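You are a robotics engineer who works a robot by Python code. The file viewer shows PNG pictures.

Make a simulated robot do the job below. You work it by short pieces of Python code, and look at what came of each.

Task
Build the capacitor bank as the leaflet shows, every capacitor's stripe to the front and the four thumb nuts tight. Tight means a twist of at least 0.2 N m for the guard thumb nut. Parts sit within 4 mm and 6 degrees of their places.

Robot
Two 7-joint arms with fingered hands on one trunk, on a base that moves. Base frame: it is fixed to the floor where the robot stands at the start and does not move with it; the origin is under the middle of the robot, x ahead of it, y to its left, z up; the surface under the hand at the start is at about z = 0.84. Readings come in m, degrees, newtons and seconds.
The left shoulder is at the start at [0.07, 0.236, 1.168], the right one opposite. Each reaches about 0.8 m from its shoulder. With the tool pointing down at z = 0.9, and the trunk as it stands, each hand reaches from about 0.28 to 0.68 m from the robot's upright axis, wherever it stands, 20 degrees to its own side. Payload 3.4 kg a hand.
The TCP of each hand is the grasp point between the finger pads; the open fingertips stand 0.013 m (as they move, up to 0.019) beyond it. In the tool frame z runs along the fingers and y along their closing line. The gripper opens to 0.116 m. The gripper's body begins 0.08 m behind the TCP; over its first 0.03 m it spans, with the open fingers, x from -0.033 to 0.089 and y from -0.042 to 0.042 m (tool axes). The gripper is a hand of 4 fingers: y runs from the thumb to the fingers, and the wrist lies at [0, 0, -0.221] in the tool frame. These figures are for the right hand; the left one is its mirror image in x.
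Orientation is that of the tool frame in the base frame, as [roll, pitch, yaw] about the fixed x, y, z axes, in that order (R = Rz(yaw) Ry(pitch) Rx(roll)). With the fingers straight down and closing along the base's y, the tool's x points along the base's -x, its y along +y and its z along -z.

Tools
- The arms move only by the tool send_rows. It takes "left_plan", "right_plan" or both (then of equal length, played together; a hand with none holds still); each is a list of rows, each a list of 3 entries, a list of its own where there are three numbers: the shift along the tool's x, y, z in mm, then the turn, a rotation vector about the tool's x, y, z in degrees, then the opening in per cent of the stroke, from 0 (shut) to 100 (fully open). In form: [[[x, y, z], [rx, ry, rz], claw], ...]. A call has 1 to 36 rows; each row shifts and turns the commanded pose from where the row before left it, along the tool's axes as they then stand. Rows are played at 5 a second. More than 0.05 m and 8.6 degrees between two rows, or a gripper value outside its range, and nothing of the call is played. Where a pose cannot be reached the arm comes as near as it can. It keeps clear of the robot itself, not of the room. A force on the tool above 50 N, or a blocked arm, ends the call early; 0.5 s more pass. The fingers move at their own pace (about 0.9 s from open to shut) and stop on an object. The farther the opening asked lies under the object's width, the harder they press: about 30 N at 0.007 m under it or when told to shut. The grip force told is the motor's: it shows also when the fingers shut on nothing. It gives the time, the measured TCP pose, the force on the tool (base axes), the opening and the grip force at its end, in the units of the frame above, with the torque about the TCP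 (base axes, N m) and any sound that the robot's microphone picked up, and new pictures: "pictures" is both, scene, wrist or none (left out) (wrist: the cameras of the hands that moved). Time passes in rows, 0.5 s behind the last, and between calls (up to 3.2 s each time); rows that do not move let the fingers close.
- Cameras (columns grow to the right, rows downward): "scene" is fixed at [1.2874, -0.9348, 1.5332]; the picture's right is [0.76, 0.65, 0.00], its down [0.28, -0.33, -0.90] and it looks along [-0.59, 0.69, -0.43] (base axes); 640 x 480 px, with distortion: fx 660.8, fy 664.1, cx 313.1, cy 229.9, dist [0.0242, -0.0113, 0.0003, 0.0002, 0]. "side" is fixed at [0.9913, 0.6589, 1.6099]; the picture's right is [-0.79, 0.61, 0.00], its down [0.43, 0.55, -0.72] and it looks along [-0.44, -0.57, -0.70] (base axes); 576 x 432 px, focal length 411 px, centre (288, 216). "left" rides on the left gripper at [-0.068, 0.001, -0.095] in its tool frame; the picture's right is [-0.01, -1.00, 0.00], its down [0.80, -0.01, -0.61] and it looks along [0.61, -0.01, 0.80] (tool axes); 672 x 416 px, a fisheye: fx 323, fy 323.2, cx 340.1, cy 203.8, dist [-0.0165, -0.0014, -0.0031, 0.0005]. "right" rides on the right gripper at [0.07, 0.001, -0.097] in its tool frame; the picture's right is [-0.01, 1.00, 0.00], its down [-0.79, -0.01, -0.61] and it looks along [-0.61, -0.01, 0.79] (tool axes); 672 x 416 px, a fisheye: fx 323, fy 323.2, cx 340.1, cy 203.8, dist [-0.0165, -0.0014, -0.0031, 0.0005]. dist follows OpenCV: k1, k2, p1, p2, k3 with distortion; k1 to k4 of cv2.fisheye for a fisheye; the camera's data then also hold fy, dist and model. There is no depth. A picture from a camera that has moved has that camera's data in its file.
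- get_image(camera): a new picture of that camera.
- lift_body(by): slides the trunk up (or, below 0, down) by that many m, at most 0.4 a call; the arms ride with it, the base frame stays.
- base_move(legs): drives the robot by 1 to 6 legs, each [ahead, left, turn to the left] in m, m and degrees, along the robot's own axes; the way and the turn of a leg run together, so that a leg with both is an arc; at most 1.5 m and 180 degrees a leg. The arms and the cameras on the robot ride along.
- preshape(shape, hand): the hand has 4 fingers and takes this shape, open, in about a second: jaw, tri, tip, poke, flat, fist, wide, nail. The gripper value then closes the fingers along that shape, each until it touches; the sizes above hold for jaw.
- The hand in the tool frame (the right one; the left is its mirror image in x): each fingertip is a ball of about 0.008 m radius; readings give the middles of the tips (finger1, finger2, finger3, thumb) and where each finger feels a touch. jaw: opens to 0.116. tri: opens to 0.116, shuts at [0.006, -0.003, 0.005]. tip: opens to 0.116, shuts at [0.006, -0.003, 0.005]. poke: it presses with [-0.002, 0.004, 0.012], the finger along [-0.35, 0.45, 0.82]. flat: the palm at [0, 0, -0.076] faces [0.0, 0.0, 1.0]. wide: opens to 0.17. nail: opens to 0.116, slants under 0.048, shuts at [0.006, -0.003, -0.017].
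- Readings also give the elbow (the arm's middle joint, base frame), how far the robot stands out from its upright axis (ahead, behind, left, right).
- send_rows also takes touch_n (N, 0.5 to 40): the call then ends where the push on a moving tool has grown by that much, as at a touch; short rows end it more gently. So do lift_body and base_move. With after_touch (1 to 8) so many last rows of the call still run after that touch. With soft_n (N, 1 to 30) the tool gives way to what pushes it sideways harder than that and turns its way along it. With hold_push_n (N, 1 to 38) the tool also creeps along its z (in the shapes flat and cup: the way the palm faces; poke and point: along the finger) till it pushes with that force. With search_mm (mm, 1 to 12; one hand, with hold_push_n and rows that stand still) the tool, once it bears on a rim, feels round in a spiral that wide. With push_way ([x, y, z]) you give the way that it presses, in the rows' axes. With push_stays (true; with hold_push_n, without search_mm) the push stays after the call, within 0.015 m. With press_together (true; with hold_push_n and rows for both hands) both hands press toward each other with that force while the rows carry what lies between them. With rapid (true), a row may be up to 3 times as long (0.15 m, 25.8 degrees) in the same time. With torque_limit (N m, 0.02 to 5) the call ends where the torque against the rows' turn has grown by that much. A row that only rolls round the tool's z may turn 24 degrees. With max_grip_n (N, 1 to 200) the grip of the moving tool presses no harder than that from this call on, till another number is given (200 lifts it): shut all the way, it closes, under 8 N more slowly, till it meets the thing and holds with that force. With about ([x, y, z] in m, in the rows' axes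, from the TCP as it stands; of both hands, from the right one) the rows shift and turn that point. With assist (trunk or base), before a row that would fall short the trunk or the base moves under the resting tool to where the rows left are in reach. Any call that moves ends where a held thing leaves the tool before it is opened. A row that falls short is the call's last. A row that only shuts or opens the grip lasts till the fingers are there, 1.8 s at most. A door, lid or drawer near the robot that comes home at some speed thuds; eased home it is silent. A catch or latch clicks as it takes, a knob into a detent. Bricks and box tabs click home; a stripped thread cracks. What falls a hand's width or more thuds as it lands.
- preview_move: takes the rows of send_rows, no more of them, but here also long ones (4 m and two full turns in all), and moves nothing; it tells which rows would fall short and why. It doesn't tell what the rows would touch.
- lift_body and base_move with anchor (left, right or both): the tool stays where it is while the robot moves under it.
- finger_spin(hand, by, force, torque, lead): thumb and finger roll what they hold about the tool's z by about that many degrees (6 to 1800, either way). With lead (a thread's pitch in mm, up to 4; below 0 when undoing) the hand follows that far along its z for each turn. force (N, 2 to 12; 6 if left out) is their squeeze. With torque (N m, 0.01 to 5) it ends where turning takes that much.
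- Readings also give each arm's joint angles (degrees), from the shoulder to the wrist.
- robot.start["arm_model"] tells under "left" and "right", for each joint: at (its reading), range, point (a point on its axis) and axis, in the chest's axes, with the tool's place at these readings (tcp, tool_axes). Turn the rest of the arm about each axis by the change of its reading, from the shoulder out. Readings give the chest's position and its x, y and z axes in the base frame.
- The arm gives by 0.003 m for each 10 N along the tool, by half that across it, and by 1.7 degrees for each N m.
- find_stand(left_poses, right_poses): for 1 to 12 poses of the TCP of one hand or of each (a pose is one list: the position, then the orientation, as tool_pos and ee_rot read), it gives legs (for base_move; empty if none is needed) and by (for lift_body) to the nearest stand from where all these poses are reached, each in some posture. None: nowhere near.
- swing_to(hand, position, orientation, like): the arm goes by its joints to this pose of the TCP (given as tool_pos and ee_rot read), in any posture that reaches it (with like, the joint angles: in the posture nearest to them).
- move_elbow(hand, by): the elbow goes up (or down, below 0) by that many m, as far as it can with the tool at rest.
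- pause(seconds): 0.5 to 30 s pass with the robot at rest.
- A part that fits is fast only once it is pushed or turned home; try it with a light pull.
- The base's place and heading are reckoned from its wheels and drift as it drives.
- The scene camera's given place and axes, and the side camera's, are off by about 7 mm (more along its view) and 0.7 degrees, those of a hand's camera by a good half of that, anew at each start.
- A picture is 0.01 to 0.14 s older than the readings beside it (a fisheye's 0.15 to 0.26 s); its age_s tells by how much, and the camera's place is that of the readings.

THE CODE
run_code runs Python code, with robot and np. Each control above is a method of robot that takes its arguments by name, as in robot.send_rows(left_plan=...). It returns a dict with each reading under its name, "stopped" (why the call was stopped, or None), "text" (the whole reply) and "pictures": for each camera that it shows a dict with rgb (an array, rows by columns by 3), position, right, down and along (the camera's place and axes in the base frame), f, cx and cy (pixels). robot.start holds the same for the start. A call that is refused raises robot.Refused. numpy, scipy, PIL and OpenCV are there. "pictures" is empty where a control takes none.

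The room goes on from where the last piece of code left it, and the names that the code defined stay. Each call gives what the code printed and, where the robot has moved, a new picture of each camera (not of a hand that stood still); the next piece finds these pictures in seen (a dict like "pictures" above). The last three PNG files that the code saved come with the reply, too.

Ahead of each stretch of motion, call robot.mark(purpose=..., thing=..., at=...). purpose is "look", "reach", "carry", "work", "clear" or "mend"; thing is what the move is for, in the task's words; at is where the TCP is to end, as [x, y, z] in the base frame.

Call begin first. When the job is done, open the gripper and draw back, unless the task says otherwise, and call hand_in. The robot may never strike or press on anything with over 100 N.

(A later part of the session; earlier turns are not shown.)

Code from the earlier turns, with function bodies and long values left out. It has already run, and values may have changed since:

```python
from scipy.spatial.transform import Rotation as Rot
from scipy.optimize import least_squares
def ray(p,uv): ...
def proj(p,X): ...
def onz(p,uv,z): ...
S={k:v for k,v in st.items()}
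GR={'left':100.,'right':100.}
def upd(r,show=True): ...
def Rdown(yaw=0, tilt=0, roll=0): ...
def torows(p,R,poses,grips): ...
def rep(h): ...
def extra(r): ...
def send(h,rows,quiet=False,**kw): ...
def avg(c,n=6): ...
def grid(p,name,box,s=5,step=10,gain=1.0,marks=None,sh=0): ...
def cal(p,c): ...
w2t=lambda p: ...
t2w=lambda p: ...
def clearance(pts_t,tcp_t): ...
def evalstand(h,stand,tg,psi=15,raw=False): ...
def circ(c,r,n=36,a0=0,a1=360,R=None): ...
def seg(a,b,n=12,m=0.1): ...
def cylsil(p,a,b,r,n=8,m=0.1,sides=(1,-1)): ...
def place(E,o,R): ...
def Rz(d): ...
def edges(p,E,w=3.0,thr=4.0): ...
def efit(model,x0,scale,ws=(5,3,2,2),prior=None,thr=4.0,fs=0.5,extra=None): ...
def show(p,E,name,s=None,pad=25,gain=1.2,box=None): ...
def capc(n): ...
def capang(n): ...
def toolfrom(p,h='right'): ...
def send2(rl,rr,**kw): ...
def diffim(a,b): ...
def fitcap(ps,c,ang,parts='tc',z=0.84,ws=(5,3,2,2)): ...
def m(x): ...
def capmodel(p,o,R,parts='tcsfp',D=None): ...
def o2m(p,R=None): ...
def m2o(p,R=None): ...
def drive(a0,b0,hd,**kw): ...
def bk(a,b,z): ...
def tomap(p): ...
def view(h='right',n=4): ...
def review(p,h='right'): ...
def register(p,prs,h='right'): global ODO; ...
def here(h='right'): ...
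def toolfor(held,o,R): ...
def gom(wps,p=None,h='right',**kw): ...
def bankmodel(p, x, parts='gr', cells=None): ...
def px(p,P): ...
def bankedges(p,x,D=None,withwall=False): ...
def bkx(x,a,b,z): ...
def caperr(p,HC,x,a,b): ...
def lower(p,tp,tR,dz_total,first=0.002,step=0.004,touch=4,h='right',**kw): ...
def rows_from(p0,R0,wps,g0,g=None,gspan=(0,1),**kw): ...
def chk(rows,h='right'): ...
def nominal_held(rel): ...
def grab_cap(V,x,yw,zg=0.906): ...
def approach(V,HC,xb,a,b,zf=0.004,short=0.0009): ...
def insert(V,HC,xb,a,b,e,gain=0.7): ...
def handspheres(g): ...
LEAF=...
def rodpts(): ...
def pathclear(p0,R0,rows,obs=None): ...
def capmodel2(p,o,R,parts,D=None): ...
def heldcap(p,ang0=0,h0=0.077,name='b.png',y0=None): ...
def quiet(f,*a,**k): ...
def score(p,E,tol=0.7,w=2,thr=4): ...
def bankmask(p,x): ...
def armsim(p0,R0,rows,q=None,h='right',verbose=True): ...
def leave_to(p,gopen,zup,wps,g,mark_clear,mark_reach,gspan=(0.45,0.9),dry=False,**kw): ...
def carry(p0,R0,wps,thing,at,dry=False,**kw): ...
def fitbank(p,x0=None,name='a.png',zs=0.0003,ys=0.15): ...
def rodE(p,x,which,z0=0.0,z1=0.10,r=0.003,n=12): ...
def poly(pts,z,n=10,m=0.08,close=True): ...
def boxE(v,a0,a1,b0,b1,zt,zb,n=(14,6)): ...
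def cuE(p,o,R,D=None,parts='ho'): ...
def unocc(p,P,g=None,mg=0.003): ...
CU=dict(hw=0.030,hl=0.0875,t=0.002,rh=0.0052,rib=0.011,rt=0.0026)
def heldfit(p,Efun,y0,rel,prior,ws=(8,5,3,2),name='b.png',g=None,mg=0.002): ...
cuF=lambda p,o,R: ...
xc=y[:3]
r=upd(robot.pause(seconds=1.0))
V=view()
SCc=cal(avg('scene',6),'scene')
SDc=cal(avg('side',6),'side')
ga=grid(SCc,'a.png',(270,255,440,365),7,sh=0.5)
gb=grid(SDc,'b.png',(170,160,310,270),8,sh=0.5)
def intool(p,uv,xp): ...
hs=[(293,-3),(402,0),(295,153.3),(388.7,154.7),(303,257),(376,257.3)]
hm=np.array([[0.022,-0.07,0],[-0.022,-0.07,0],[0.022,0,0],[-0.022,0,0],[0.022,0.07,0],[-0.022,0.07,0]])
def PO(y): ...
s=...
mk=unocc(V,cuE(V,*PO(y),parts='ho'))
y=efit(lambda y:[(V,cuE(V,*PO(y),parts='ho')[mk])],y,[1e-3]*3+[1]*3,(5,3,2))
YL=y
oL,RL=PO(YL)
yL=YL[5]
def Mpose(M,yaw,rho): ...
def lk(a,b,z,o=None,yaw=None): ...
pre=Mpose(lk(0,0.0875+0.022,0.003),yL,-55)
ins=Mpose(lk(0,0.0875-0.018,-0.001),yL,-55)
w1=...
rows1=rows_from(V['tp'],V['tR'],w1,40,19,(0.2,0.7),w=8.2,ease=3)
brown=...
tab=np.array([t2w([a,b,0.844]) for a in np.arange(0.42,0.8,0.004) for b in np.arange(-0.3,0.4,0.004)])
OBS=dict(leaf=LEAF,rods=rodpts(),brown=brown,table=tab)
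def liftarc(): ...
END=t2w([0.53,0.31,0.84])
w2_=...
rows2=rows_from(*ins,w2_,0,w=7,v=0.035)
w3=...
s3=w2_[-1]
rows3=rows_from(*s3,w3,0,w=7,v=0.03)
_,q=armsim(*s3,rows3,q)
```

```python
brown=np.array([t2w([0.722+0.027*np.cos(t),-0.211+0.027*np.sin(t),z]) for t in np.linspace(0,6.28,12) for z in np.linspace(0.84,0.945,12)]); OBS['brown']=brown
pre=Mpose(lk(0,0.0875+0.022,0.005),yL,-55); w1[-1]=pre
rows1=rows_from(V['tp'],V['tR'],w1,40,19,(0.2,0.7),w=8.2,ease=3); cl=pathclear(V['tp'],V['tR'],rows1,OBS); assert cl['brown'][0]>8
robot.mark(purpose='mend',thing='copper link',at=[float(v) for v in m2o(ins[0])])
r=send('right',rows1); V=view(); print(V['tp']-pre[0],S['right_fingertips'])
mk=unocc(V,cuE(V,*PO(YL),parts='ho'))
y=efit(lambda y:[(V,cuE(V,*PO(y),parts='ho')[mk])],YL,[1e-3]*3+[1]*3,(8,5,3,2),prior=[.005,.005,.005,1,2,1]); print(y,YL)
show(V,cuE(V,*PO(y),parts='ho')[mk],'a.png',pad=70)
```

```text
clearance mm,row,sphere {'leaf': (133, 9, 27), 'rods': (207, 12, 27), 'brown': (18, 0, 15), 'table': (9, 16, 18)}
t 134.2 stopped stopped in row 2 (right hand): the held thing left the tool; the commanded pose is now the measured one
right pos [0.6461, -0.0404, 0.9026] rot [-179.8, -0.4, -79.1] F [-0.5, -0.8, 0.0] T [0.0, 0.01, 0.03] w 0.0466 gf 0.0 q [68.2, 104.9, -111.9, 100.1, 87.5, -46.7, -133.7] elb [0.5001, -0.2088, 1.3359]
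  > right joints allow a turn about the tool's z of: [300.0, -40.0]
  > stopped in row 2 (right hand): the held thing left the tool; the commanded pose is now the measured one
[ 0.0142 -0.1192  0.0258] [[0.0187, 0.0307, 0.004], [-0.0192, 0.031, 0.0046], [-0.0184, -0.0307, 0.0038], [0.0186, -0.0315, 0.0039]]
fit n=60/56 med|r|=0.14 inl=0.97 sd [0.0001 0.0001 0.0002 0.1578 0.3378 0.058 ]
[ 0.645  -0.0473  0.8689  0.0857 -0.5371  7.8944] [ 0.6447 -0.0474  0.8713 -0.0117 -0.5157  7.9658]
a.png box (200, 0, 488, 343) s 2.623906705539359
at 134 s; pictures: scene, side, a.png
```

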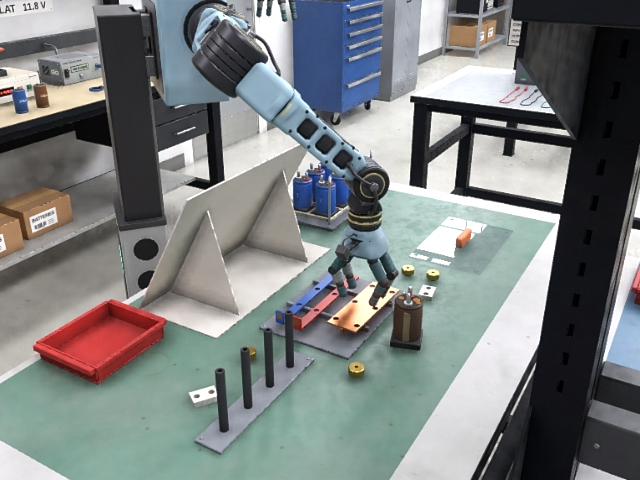

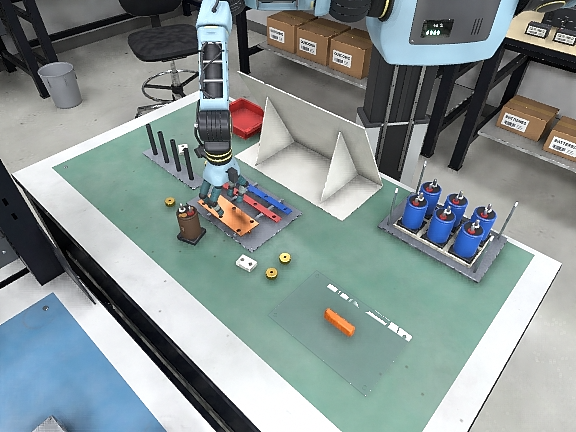

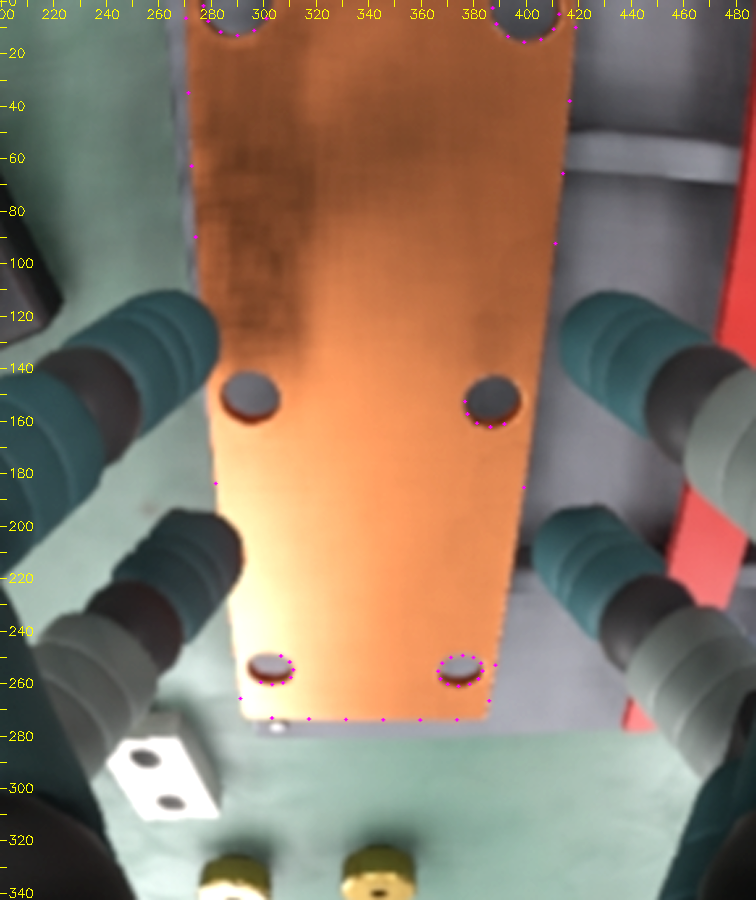

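```python
p0,R0h=here()
rows1=rows_from(p0,R0h,[(p0+[0,0,0.03],R0h,0.02)]+w1[1:],46,19,(0.3,0.75),w=8.2,ease=3)
r=send('right',rows1); V=view(); print(V['tp']-pre[0],S['right_fingertips'])
if r['stopped'] is None:
    mk=unocc(V,cuE(V,*PO(YL),parts='ho'))
    y=efit(lambda y:[(V,cuE(V,*PO(y),parts='ho')[mk])],YL,[1e-3]*3+[1]*3,(8,5,3,2),prior=[.005,.005,.005,1,2,1]); print(y,YL)
    show(V,cuE(V,*PO(y),parts='ho')[mk],'a.png',pad=70)
```

```text
t 139.0 stopped None
right pos [0.6267, 0.0772, 0.878] rot [-125.1, 0.2, -170.6] F [-1.0, 0.0, 0.9] T [0.0, -0.02, -0.01] w 0.0224 gf 0.0 q [59.2, 43.4, -104.7, 55.2, 71.9, -99.8, -17.0] elb [0.5165, 0.0419, 1.2095]
  > right joints allow a turn about the tool's z of: [190.0, -150.0]
[ 0.0004 -0.0003 -0.0028] [[0.0191, 0.0187, 0.0048], [-0.019, 0.0182, 0.005], [-0.0187, -0.0195, 0.0054], [0.0192, -0.0189, 0.0034]]
fit n=94/88 med|r|=0.37 inl=0.70 sd [0.0003 0.0006 0.0003 0.1018 0.2256 0.1259]
[ 0.6475 -0.0506  0.8669 -0.3526 -0.0656  7.402 ] [ 0.6447 -0.0474  0.8713 -0.0117 -0.5157  7.9658]
a.png box (146, 0, 402, 260) s 3.4615384615384617
at 139 s; pictures: scene, right, side, a.png
```

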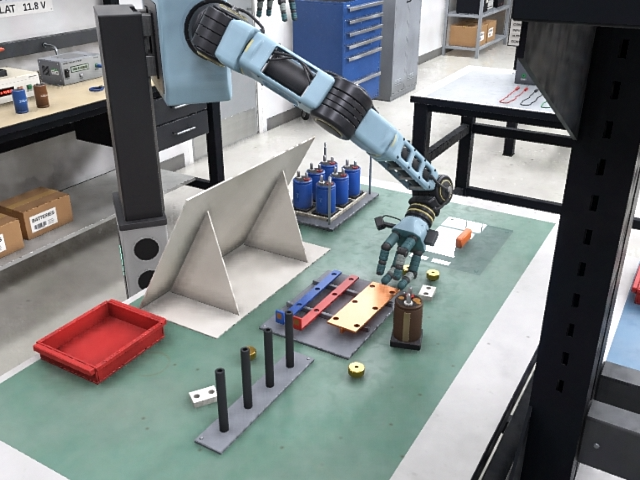

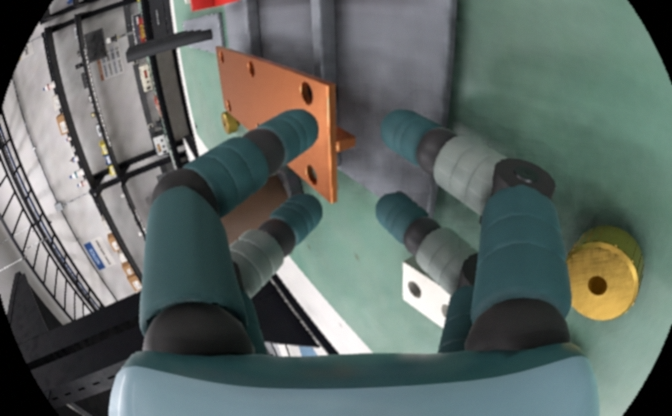

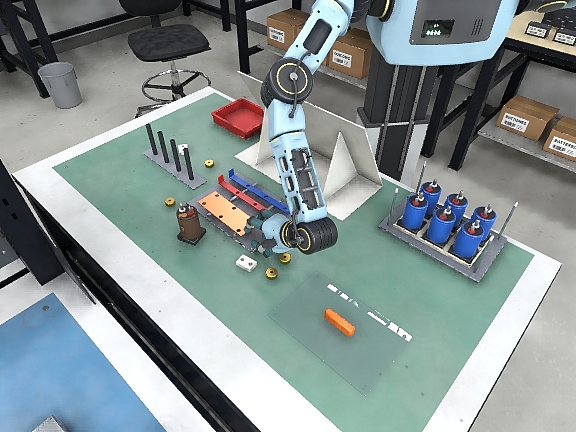

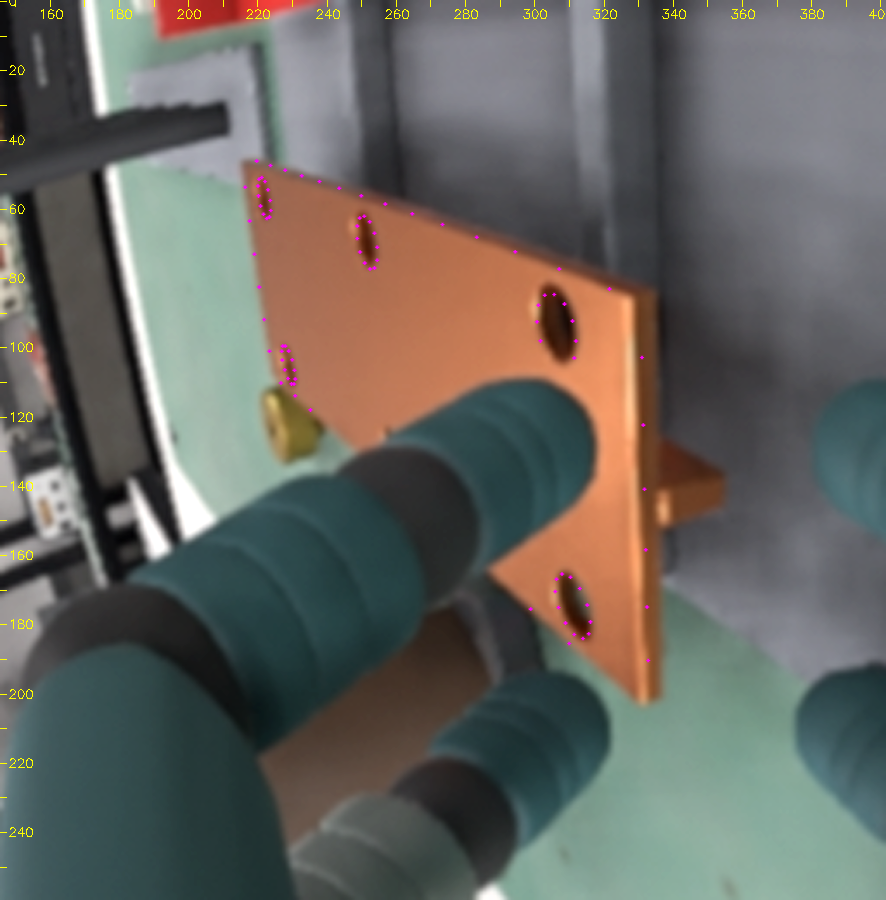

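```python
sS=3.4615384615384617; gq=lambda X_,Y_:((X_+0.5)/sS-0.5+146,(Y_+0.5)/sS-0.5)
prs=[((-0.03,0.0875,0),(632,294)),((0.03,0.0875,0),(640,701)),((-0.022,0.07,0),(557,323)),((0.022,0.07,0),(575,605)),((-0.022,0,0),(367,241)),((-0.022,-0.07,0),(264,198)),((0.022,-0.07,0),(288,365)),((-0.03,-0.0875,0),(243,161))]
bot=[((-0.03,0.0875),(657,291)),((0.03,0.0875),(661,697))]
def f(y):
    o,R=PO(y); P=[a for a,b in prs]+[a+(-y[6],) for a,b in bot]
    return (proj(V,o+R.apply(P))-np.array([gq(*b) for a,b in prs+bot])).ravel().tolist()+[y[3],y[4]/2]
s=least_squares(f,np.r_[YL,0.004],x_scale=[1e-3]*3+[1]*3+[1e-3]); print(s.x,s.fun.round(1)); y=s.x
CU['t']=round(y[6],4)
oL=y[:3]; yL=y[5]
T=V['tp']+V['tR'].apply(np.array(S['right_fingertips'])); print('tips in link frame',Rz(-yL).apply(T-oL))
ins=Mpose(lk(0,0.0875-0.018,-0.0005),yL,-55); print('to go',Rz(-yL).apply(ins[0]-V['tp']))
```

```text
[ 0.6466 -0.0493  0.8672 -0.352  -0.491   7.9183  0.0036] [-0.3  0.3  0.2  0.8  0.5  0.2 -0.2 -0.3  0.2 -0.3  0.1 -0.  -0.   0.3 -0.2 -0.1 -0.2 -0.3 -0.  -0.6 -0.4 -0.2]
tips in link frame [[-0.0203  0.1221 -0.009 ]
 [ 0.0178  0.1218 -0.0086]
 [ 0.0175  0.0998  0.022 ]
 [-0.0205  0.1016  0.0226]]
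to go [ 0.0013 -0.0417 -0.0068]
at 139 s; pictures: none, as the robot has not moved
```

```python
d=Rz(-yL).apply(ins[0]-V['tp']); d[2]=-0.006
P=[(0.5,0.15,0.6),(1,0.35,1),(1,0.6,1),(1,0.85,1),(1,0.97,1)]
poses=[(V['tp']+Rz(yL).apply(d*np.array(f_)),ins[1]) for f_ in P]
r=send('right',torows(V['tp'],V['tR'],poses,[19]*5),touch_n=3,max_grip_n=30); print(r.get('right_touch'))
V=view(); mk=unocc(V,cuE(V,*PO(y),parts='ho'))
y2=efit(lambda y:[(V,cuE(V,*PO(y),parts='ho')[mk])],y[:6],[1e-3]*3+[1]*3,(8,5,3,2),prior=[.003,.003,.003,1,2,1]); print(y2)
T=V['tp']+V['tR'].apply(np.array(S['right_fingertips'])); print('tips in link frame',Rz(-y2[5]).apply(T-y2[:3]))
show(V,cuE(V,*PO(y2),parts='ho')[mk],'a.png',pad=70)
```

```text
t 141.2 stopped None
right pos [0.6349, 0.0384, 0.8704] rot [-124.8, -0.1, -171.1] F [0.1, 0.0, 1.3] T [0.02, -0.01, 0.02] w 0.0227 gf 0.0 q [57.3, 49.1, -104.8, 59.9, 71.0, -97.5, -16.6] elb [0.5253, 0.0163, 1.2162]
  > right joints allow a turn about the tool's z of: [190.0, -150.0]
[[0.0192, 0.0248, 0.0092], [-0.019, 0.0254, 0.0088], None, None]
fit n=86/82 med|r|=0.23 inl=0.98 sd [0.0002 0.0003 0.0002 0.0805 0.1693 0.0902]
[ 0.6461 -0.0478  0.8693 -0.1139  0.0394  8.0927]
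tips in link frame [[-0.0188  0.0818 -0.0165]
 [ 0.0193  0.081  -0.0164]
 [ 0.0189  0.0591  0.0143]
 [-0.0189  0.0614  0.0151]]
a.png box (151, 0, 456, 316) s 2.848101265822785
at 141 s; pictures: scene, right, side, a.png
```

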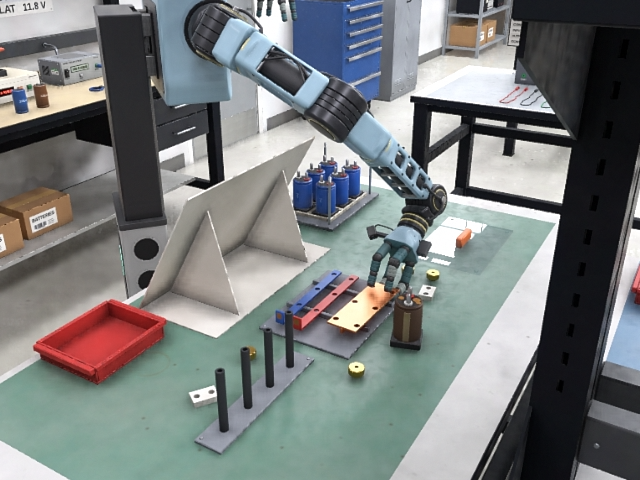

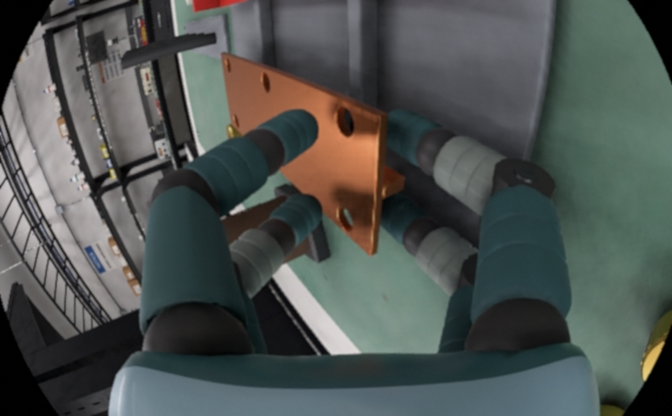

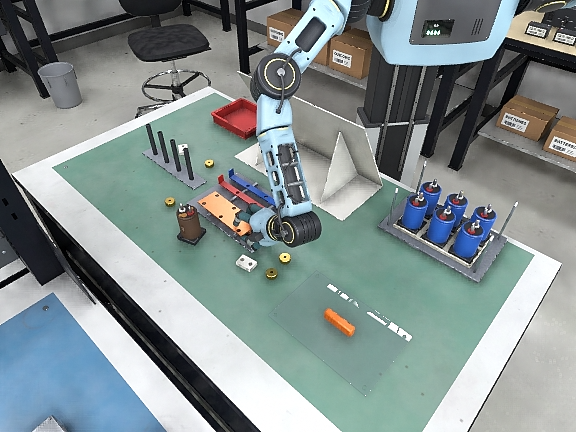

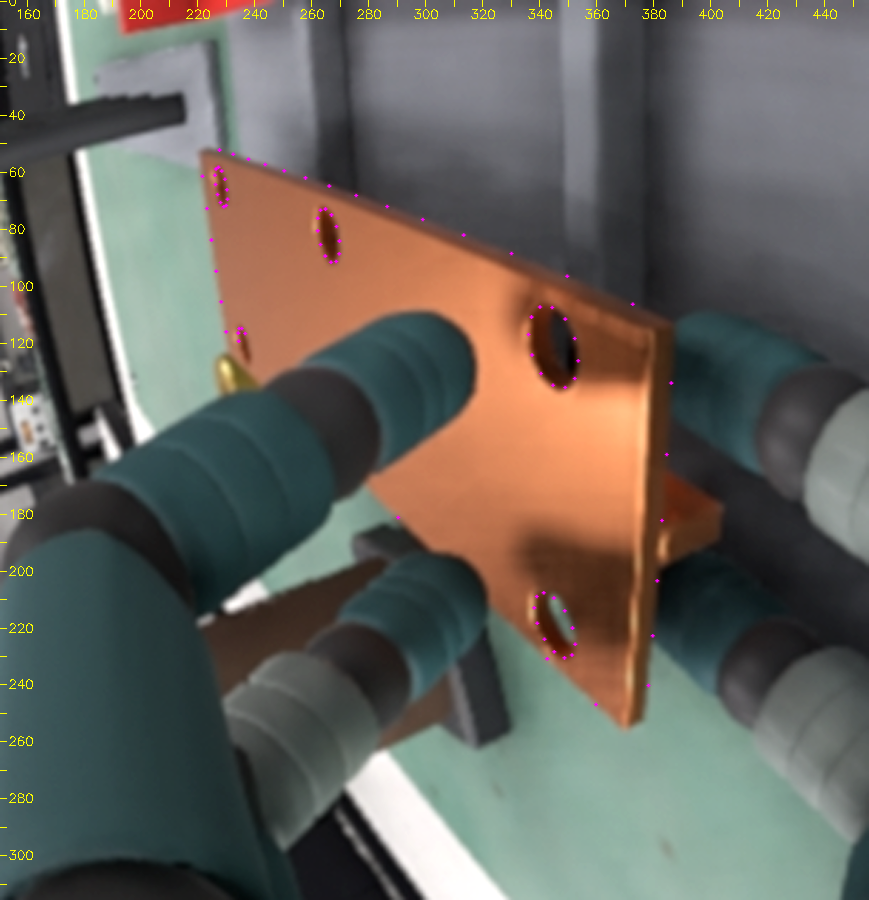

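```python
oL=y2[:3]; yL=y2[5]
p1=V['tp']+Rz(yL).apply([0,-0.003,0.0015])
r=send('right',torows(V['tp'],V['tR'],[(p1,V['tR'])],[12])+[[[0,0,0],[0,0,0],0]],max_grip_n=30); print(S['right_fingertips'],r.get('right_touch'))
if r['stopped'] is None:
    W=liftarc()[:3]
    rows=rows_from(p1,V['tR'],W,0,w=6,v=0.02); print(len(rows))
    r=send('right',rows); print(S['right_fingertips'],r.get('right_touch')); PL=W[-1]
```

```text
t 142.6 stopped None
right pos [0.6353, 0.0345, 0.874] rot [-123.9, -0.2, -170.9] F [0.6, -1.0, 2.0] T [-0.5, -0.11, 0.02] w 0.0143 gf 30.1 q [57.3, 49.6, -105.1, 60.5, 70.7, -98.1, -16.4] elb [0.5274, 0.0137, 1.2132]
  > right joints allow a turn about the tool's z of: [190.0, -150.0]
[[0.0192, 0.0069, 0.0018], [-0.0185, 0.008, 0.0024], [-0.0195, -0.0067, 0.0011], [0.0192, -0.0082, -0.0002]] [[0.0165, 0.0052, -0.003], [-0.0177, 0.0048, -0.0015], [-0.0176, -0.0041, 0.0064], [0.0217, -0.0054, 0.0054]]
7
t 144.6 stopped None
right pos [0.6378, 0.0069, 0.9542] rot [-125.5, 0.1, -170.5] F [-0.2, -0.1, -3.4] T [0.12, 0.04, 0.05] w 0.011 gf 29.8 q [65.0, 67.6, -102.6, 85.1, 68.0, -106.5, -13.7] elb [0.5479, -0.0527, 1.2672]
  > right joints allow a turn about the tool's z of: [190.0, -160.0]
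[[0.0185, 0.0022, -0.0001], [-0.0194, 0.0027, -0.0006], [-0.019, -0.0033, -0.0001], [0.0182, -0.0042, -0.0009]] [[0.0175, 0.0006, -0.0026], [-0.0183, 0.0014, 0.0011], [-0.0183, -0.0022, -0.0033], [0.0197, -0.0038, 0.0016]]
at 145 s; pictures: scene, right, side
```

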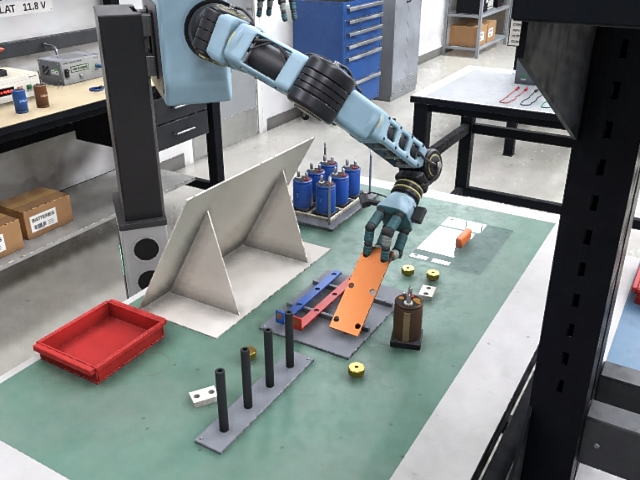

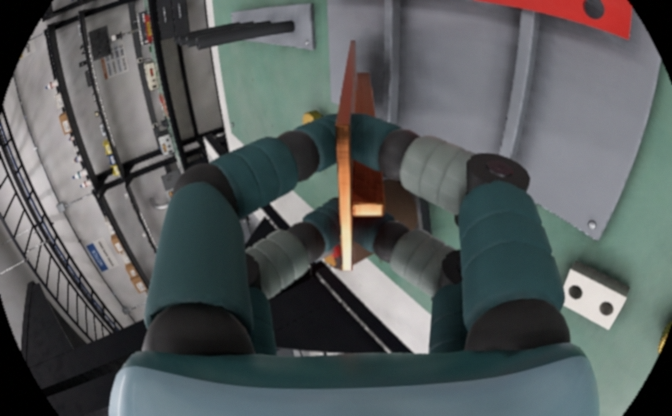

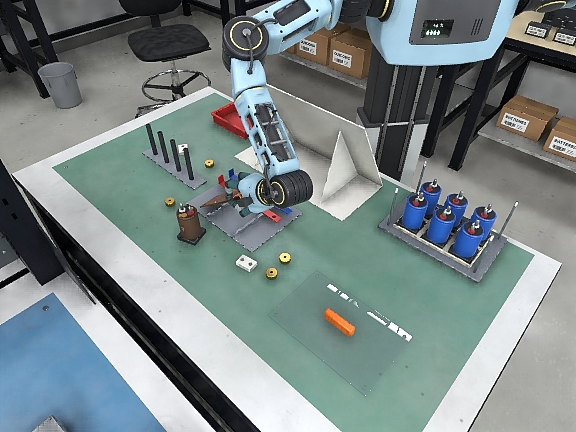

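```python
V=view(); print('end corner',intool(V,(345,157),0.03),'far corner',intool(V,(352,42),0.03))
p0,R0h=here()
W=liftarc()[3:]+[Mpose(lk(-0.02,-0.04,0.185),yL+1,0)+(0.03,),Mpose(END+[0,0,0.205],11.3,0)+(0.03,),Mpose(END+[0,0,0.172],11.3,4)]
rows=rows_from(p0,R0h,W,0,w=7,v=0.035,ease=3); print(len(rows)); pathclear(p0,R0h,rows,OBS); armsim(p0,R0h,rows); chk(rows)
robot.mark(purpose='mend',thing='copper link',at=[float(v) for v in m2o(END+Rz(11.3).apply([0,-0.157,0.022]))])
r=send('right',rows); print(S['right_fingertips'])
V=view(); g=grid(V,'a.png',(260,0,440,300),3)
```

```text
end corner [ 0.03   -0.0018 -0.0341] far corner [0.03   0.0052 0.1358]
27
clearance mm,row,sphere {'leaf': (95, 17, 28), 'rods': (150, 26, 19), 'brown': (67, 3, 0), 'table': (94, 0, 21)}
arm clearance mm 133 row 0 Dmax 0.484 q end [ 78.  35. -89.  80.  81. -79.   4.] psi -2 elbow [ 0.5239 -0.0079  1.2781]
t 151.1 stopped None
right pos [0.4506, 0.417, 1.015] rot [176.4, 0.1, -167.6] F [-0.1, -0.3, -4.7] T [-0.05, -0.01, -0.01] w 0.0105 gf 29.4 q [80.7, 35.2, -92.1, 79.5, 83.4, -77.6, 4.5] elb [0.5124, 0.1041, 1.2888]
  > right joints allow a turn about the tool's z of: [170.0, -170.0]
[[0.0185, 0.0022, -0.0001], [-0.0194, 0.0027, -0.0006], [-0.019, -0.0033, -0.0001], [0.0182, -0.0042, -0.0009]]
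at 151 s; pictures: scene, right, side, a.png
```

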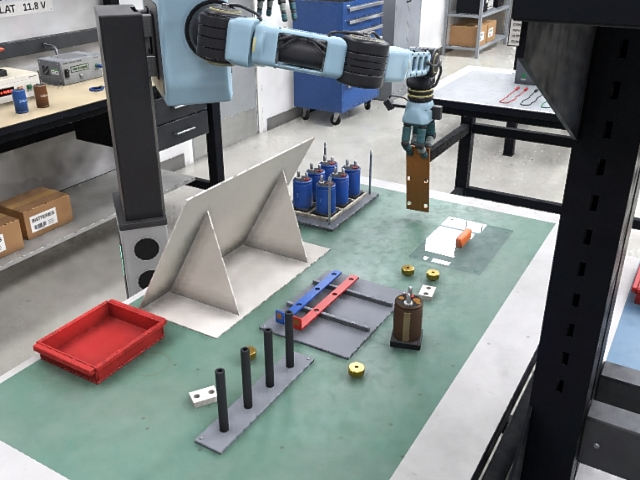

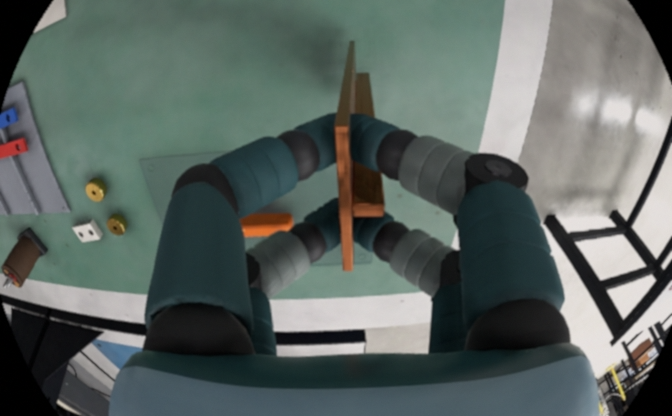

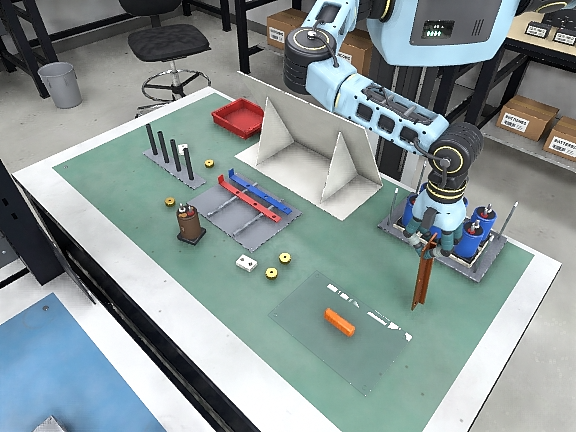

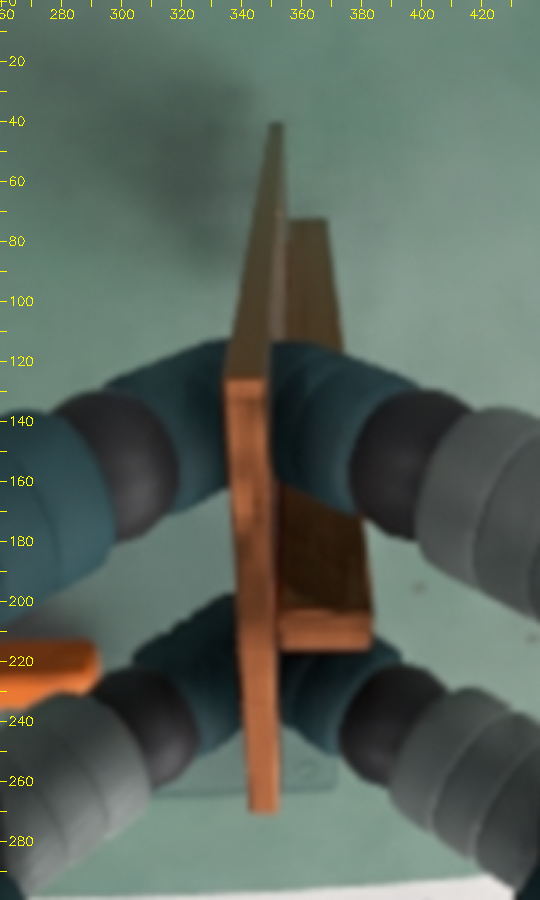

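```python
print('end corner',intool(V,(342,126),0.03))
p0,R0h=here(); Lh=0.1565; E_=p0+R0h.apply([0,0.003,Lh]); print(w2t(E_))
Ef=np.r_[E_[:2],0.84]
def laypose(th,rho,hz):
    P=Ef+Rz(11.3).apply([0,-Lh*np.cos(np.radians(th)),Lh*np.sin(np.radians(th))+hz]); return P,Rdown(11.3,0,rho)
W=[laypose(75,15,0.010)+(0.02,),laypose(55,35,0.006)+(0.02,),laypose(35,52,0.003)+(0.02,),laypose(20,55,0.002)+(0.02,),laypose(9,55,0.002)]
rows=rows_from(p0,R0h,W,0,w=6.5,v=0.022,ease=2); print(len(rows)); pathclear(p0,R0h,rows,OBS); armsim(p0,R0h,rows); chk(rows)
r=send('right',rows,max_grip_n=22); print(S['right_fingertips'],w2t(here()[0]))
```

```text
end corner [ 0.03   -0.0024 -0.0164]
[0.5321 0.3229 0.859 ]
13
clearance mm,row,sphere {'leaf': (86, 7, 27), 'rods': (76, 8, 28), 'brown': (192, 12, 27), 'table': (2, 12, 3)}
arm clearance mm 77 row 12 Dmax 0.470 q end [ 34.  70. -88.  95.  50.  12.   8.] psi 24 elbow [ 0.4996 -0.2095  1.2243]
t 154.3 stopped None
right pos [0.482, 0.2781, 0.8676] rot [124.2, -0.4, -167.5] F [0.1, -0.7, 0.4] T [0.43, 0.21, -0.15] w 0.0106 gf 21.6 q [40.6, 69.8, -96.3, 94.4, 55.0, 15.2, 4.9] elb [0.5326, -0.0913, 1.2326]
  > right joints allow a turn about the tool's z of: [180.0, -280.0]
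[[0.0187, 0.0015, -0.0016], [-0.0194, 0.0027, -0.0006], [-0.0197, -0.009, 0.0018], [0.0194, -0.0079, 0.0021]] [0.5321 0.1677 0.8676]
at 154 s; pictures: scene, right, side
```

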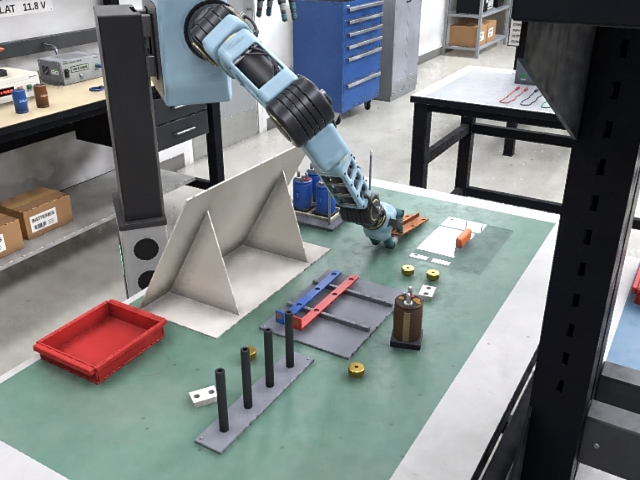

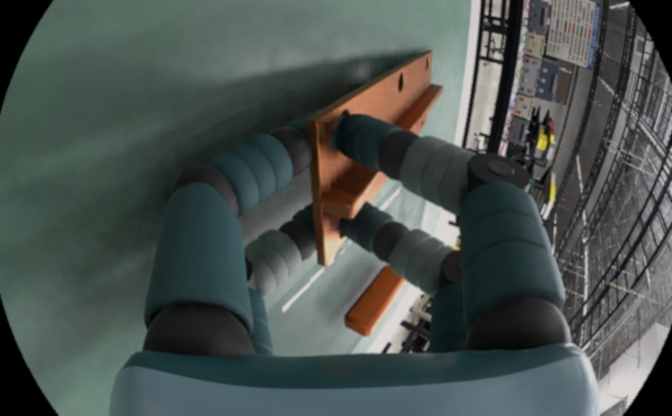

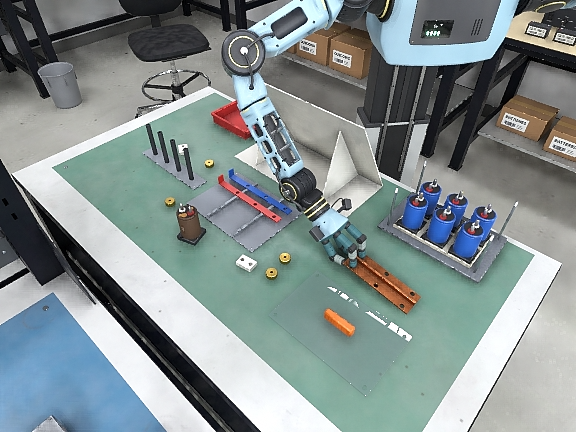

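```python
p0,R0h=here(); low0=p0+R0h.apply([0,-0.009,0.003]); print(w2t(low0))
seq=[(-0.003,0.8545,55,12),(-0.007,0.852,54,22),(-0.012,0.8525,47,30),(-0.020,0.853,40,37),(-0.030,0.8535,34,43),(-0.042,0.854,30,45),(-0.052,0.857,26,45)]
poses=[];gs=[]
for db,z,rho,g_ in seq:
    R=Rdown(11.3,0,rho); L=np.r_[low0[:2],z]+Rz(11.3).apply([0,db,0]); poses.append((L-R.apply([0,-(0.008+0.058*g_/100),0.005]),R)); gs.append(g_)
rows=torows(p0,R0h,poses,gs); pathclear(p0,R0h,rows,OBS); armsim(p0,R0h,rows)
r=send('right',rows); print(S['right_fingertips'],r.get('right_touch'))
```

```text
[0.5321 0.1651 0.8585]
clearance mm,row,sphere {'leaf': (89, 6, 27), 'rods': (81, 4, 28), 'brown': (191, 0, 27), 'table': (-1, 2, 0)}
arm clearance mm 80 row 0 Dmax 0.428 q end [ 54.  73. -97. 107.  63. -30.   3.] psi 16 elbow [ 0.5148 -0.1994  1.2575]
t 156.5 stopped None
right pos [0.4864, 0.2539, 0.8753] rot [154.8, 0.0, -167.3] F [0.6, 0.0, 0.5] T [0.01, 0.0, 0.0] w 0.0517 gf 0.1 q [54.9, 72.2, -97.3, 106.5, 62.4, -29.9, 3.8] elb [0.5449, -0.081, 1.2591]
  > right joints allow a turn about the tool's z of: [170.0, -200.0]
[[0.0187, 0.0334, 0.0035], [-0.0189, 0.0335, 0.0054], [-0.0188, -0.0338, 0.0037], [0.0183, -0.0332, 0.0049]] None
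at 156 s; pictures: scene, right, side
```

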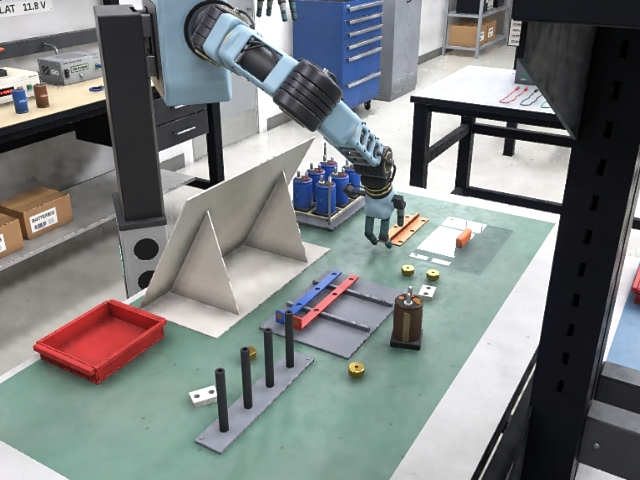

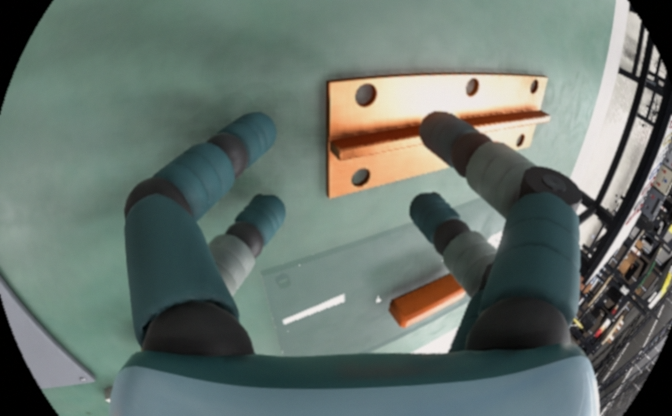

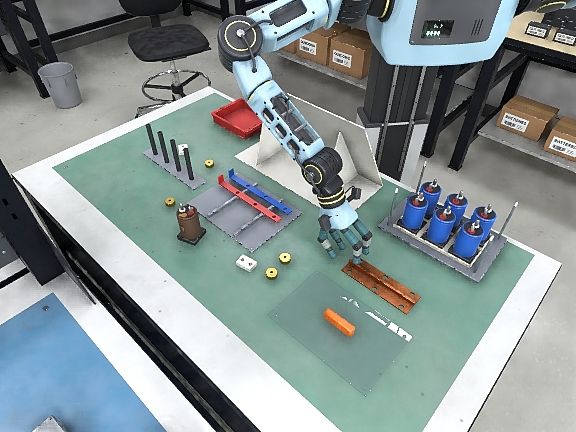

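```python
V=view(); CU.update(t=0.004,rib=0.0108,rt=0.0025)
hs=[(365,94),(361,177),(472,87),(534,87),(521,140)]; hm=np.array([[-0.022,-0.07,0],[0.022,-0.07,0],[-0.022,0,0],[-0.022,0.07,0],[0.022,0.07,0]])
s=least_squares(lambda y:(proj(V,y[:3]+Rz(y[3]).apply(hm))-np.array(hs)).ravel(),[0.47,0.33,0.844,11],x_scale=[1e-3]*3+[1]); y=s.x; print(y,s.fun.round(1))
xc=np.r_[y[:2],y[3]]; zc=0.844
hv=np.r_[xc[:2],0.915]
robot.mark(purpose='mend',thing='copper link',at=[float(v) for v in m2o(np.r_[xc[:2],0.85])])
r=gom([(V['tp']+[0,0.005,0.035],Rdown(25,0,18),0.02),(hv,Rdown(xc[2]+90))],V,w=8.2)
r=upd(robot.preshape(shape='nail',hand='right')); GR['right']=100; rep('right'); print(S['right_fingertips']); extra(r)
V=view(); VN100=V
```

```text
[0.4787 0.3366 0.8439 9.8056] [ 0.3  0.4 -0.4 -0.3 -0.1 -0.1  0.4 -0.5 -0.3  0.4]
t 159.8 stopped None
right pos [0.4689, 0.3467, 0.9131] rot [-179.8, -0.2, -79.0] F [0.3, 0.4, -0.4] T [0.0, -0.03, 0.01] w 0.0517 gf 0.1 q [72.0, 41.9, -98.8, 83.8, 77.8, -68.2, -83.8] elb [0.5221, 0.0657, 1.2551]
  > right joints allow a turn about the tool's z of: [260.0, -80.0]
t 160.7 stopped None
right pos [0.4685, 0.3465, 0.9126] rot [-179.9, -0.3, -79.0] F [-0.4, 0.8, -0.1] T [0.01, -0.01, -0.01] w 0.1152 gf 0.2 q [71.9, 41.8, -98.7, 83.6, 78.0, -68.3, -83.9] elb [0.5236, 0.0665, 1.2535]
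[[0.019, 0.0651, 0.0049], [-0.019, 0.0653, 0.005], [-0.0182, -0.0639, 0.0049], [0.0178, -0.0653, 0.005]]
at 161 s; pictures: scene, right, side
```

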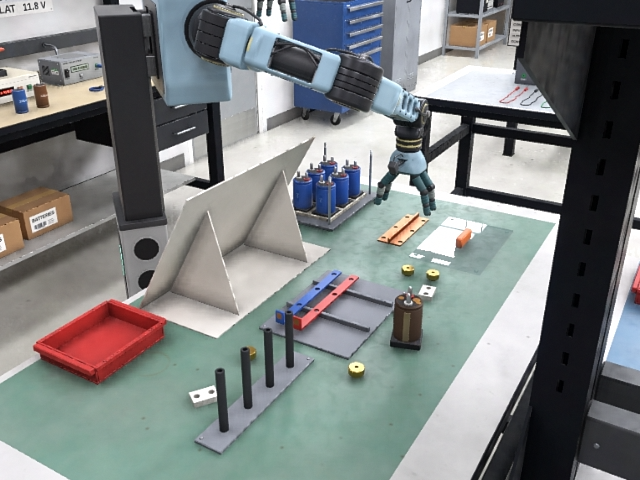

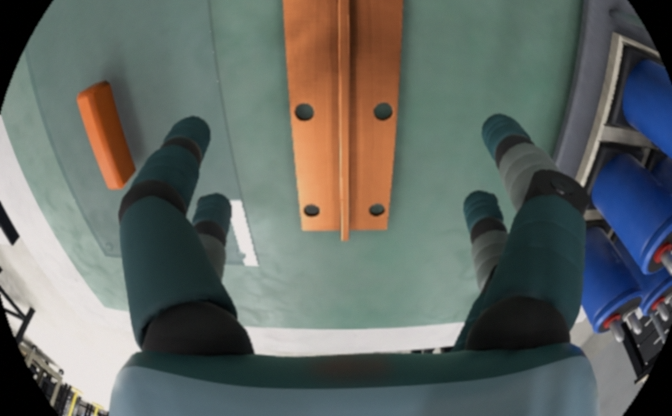

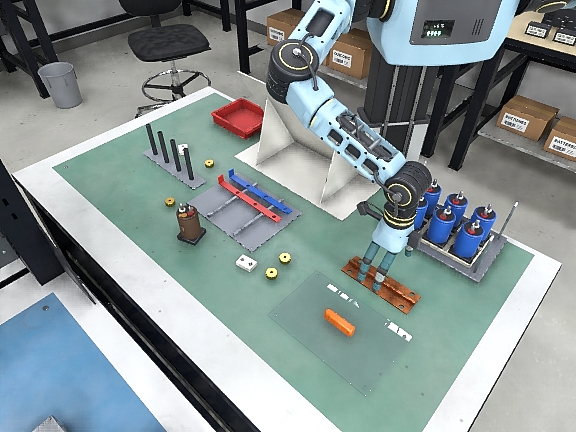

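```python
mk=unocc(V,cuE(V,np.r_[xc[:2],zc],Rz(xc[2]),parts='hor'))
y=efit(lambda y:[(V,cuE(V,np.r_[y[:2],y[3]],Rz(y[2]),parts='hor')[mk])],np.r_[xc,zc],[1e-3,1e-3,1,1e-3],(8,6,4,3,2),prior=[.01,.01,2,.002]); print(y); xc=y[:3]; zc=y[3]
Rg=Rdown(xc[2]+90); tg=np.r_[xc[:2],0.885]-Rg.apply([0.006,-0.003,0])
poses=[(V['tp']+(tg-V['tp'])*f_,Rg) for f_ in(0.2,0.45,0.7,0.9,1)]
r=send('right',torows(V['tp'],V['tR'],poses,[75,50,28,14,14])); print(S['right_fingertips'])
V=view(); grid(V,'a.png',(180,40,520,350),3.5); grid(cal(avg('side',4),'side'),'b.png',(330,200,440,320),8)
```

```text
fit n=110/106 med|r|=0.19 inl=0.95 sd [0.0001 0.0002 0.0567 0.0003]
[0.4774 0.3357 9.703  0.843 ]
t 162.4 stopped None
right pos [0.4657, 0.3512, 0.887] rot [-179.9, -0.3, -79.0] F [0.4, 0.5, 0.1] T [-0.01, -0.01, 0.0] w 0.0194 gf 0.1 q [69.1, 38.5, -99.0, 78.5, 77.1, -65.7, -85.1] elb [0.5109, 0.0784, 1.2391]
  > right joints allow a turn about the tool's z of: [260.0, -80.0]
[[0.019, 0.0193, -0.0171], [-0.0196, 0.0199, -0.0162], [-0.019, -0.0175, -0.0167], [0.0185, -0.0169, -0.0172]]
at 162 s; pictures: scene, right, side, a.png, b.png
```

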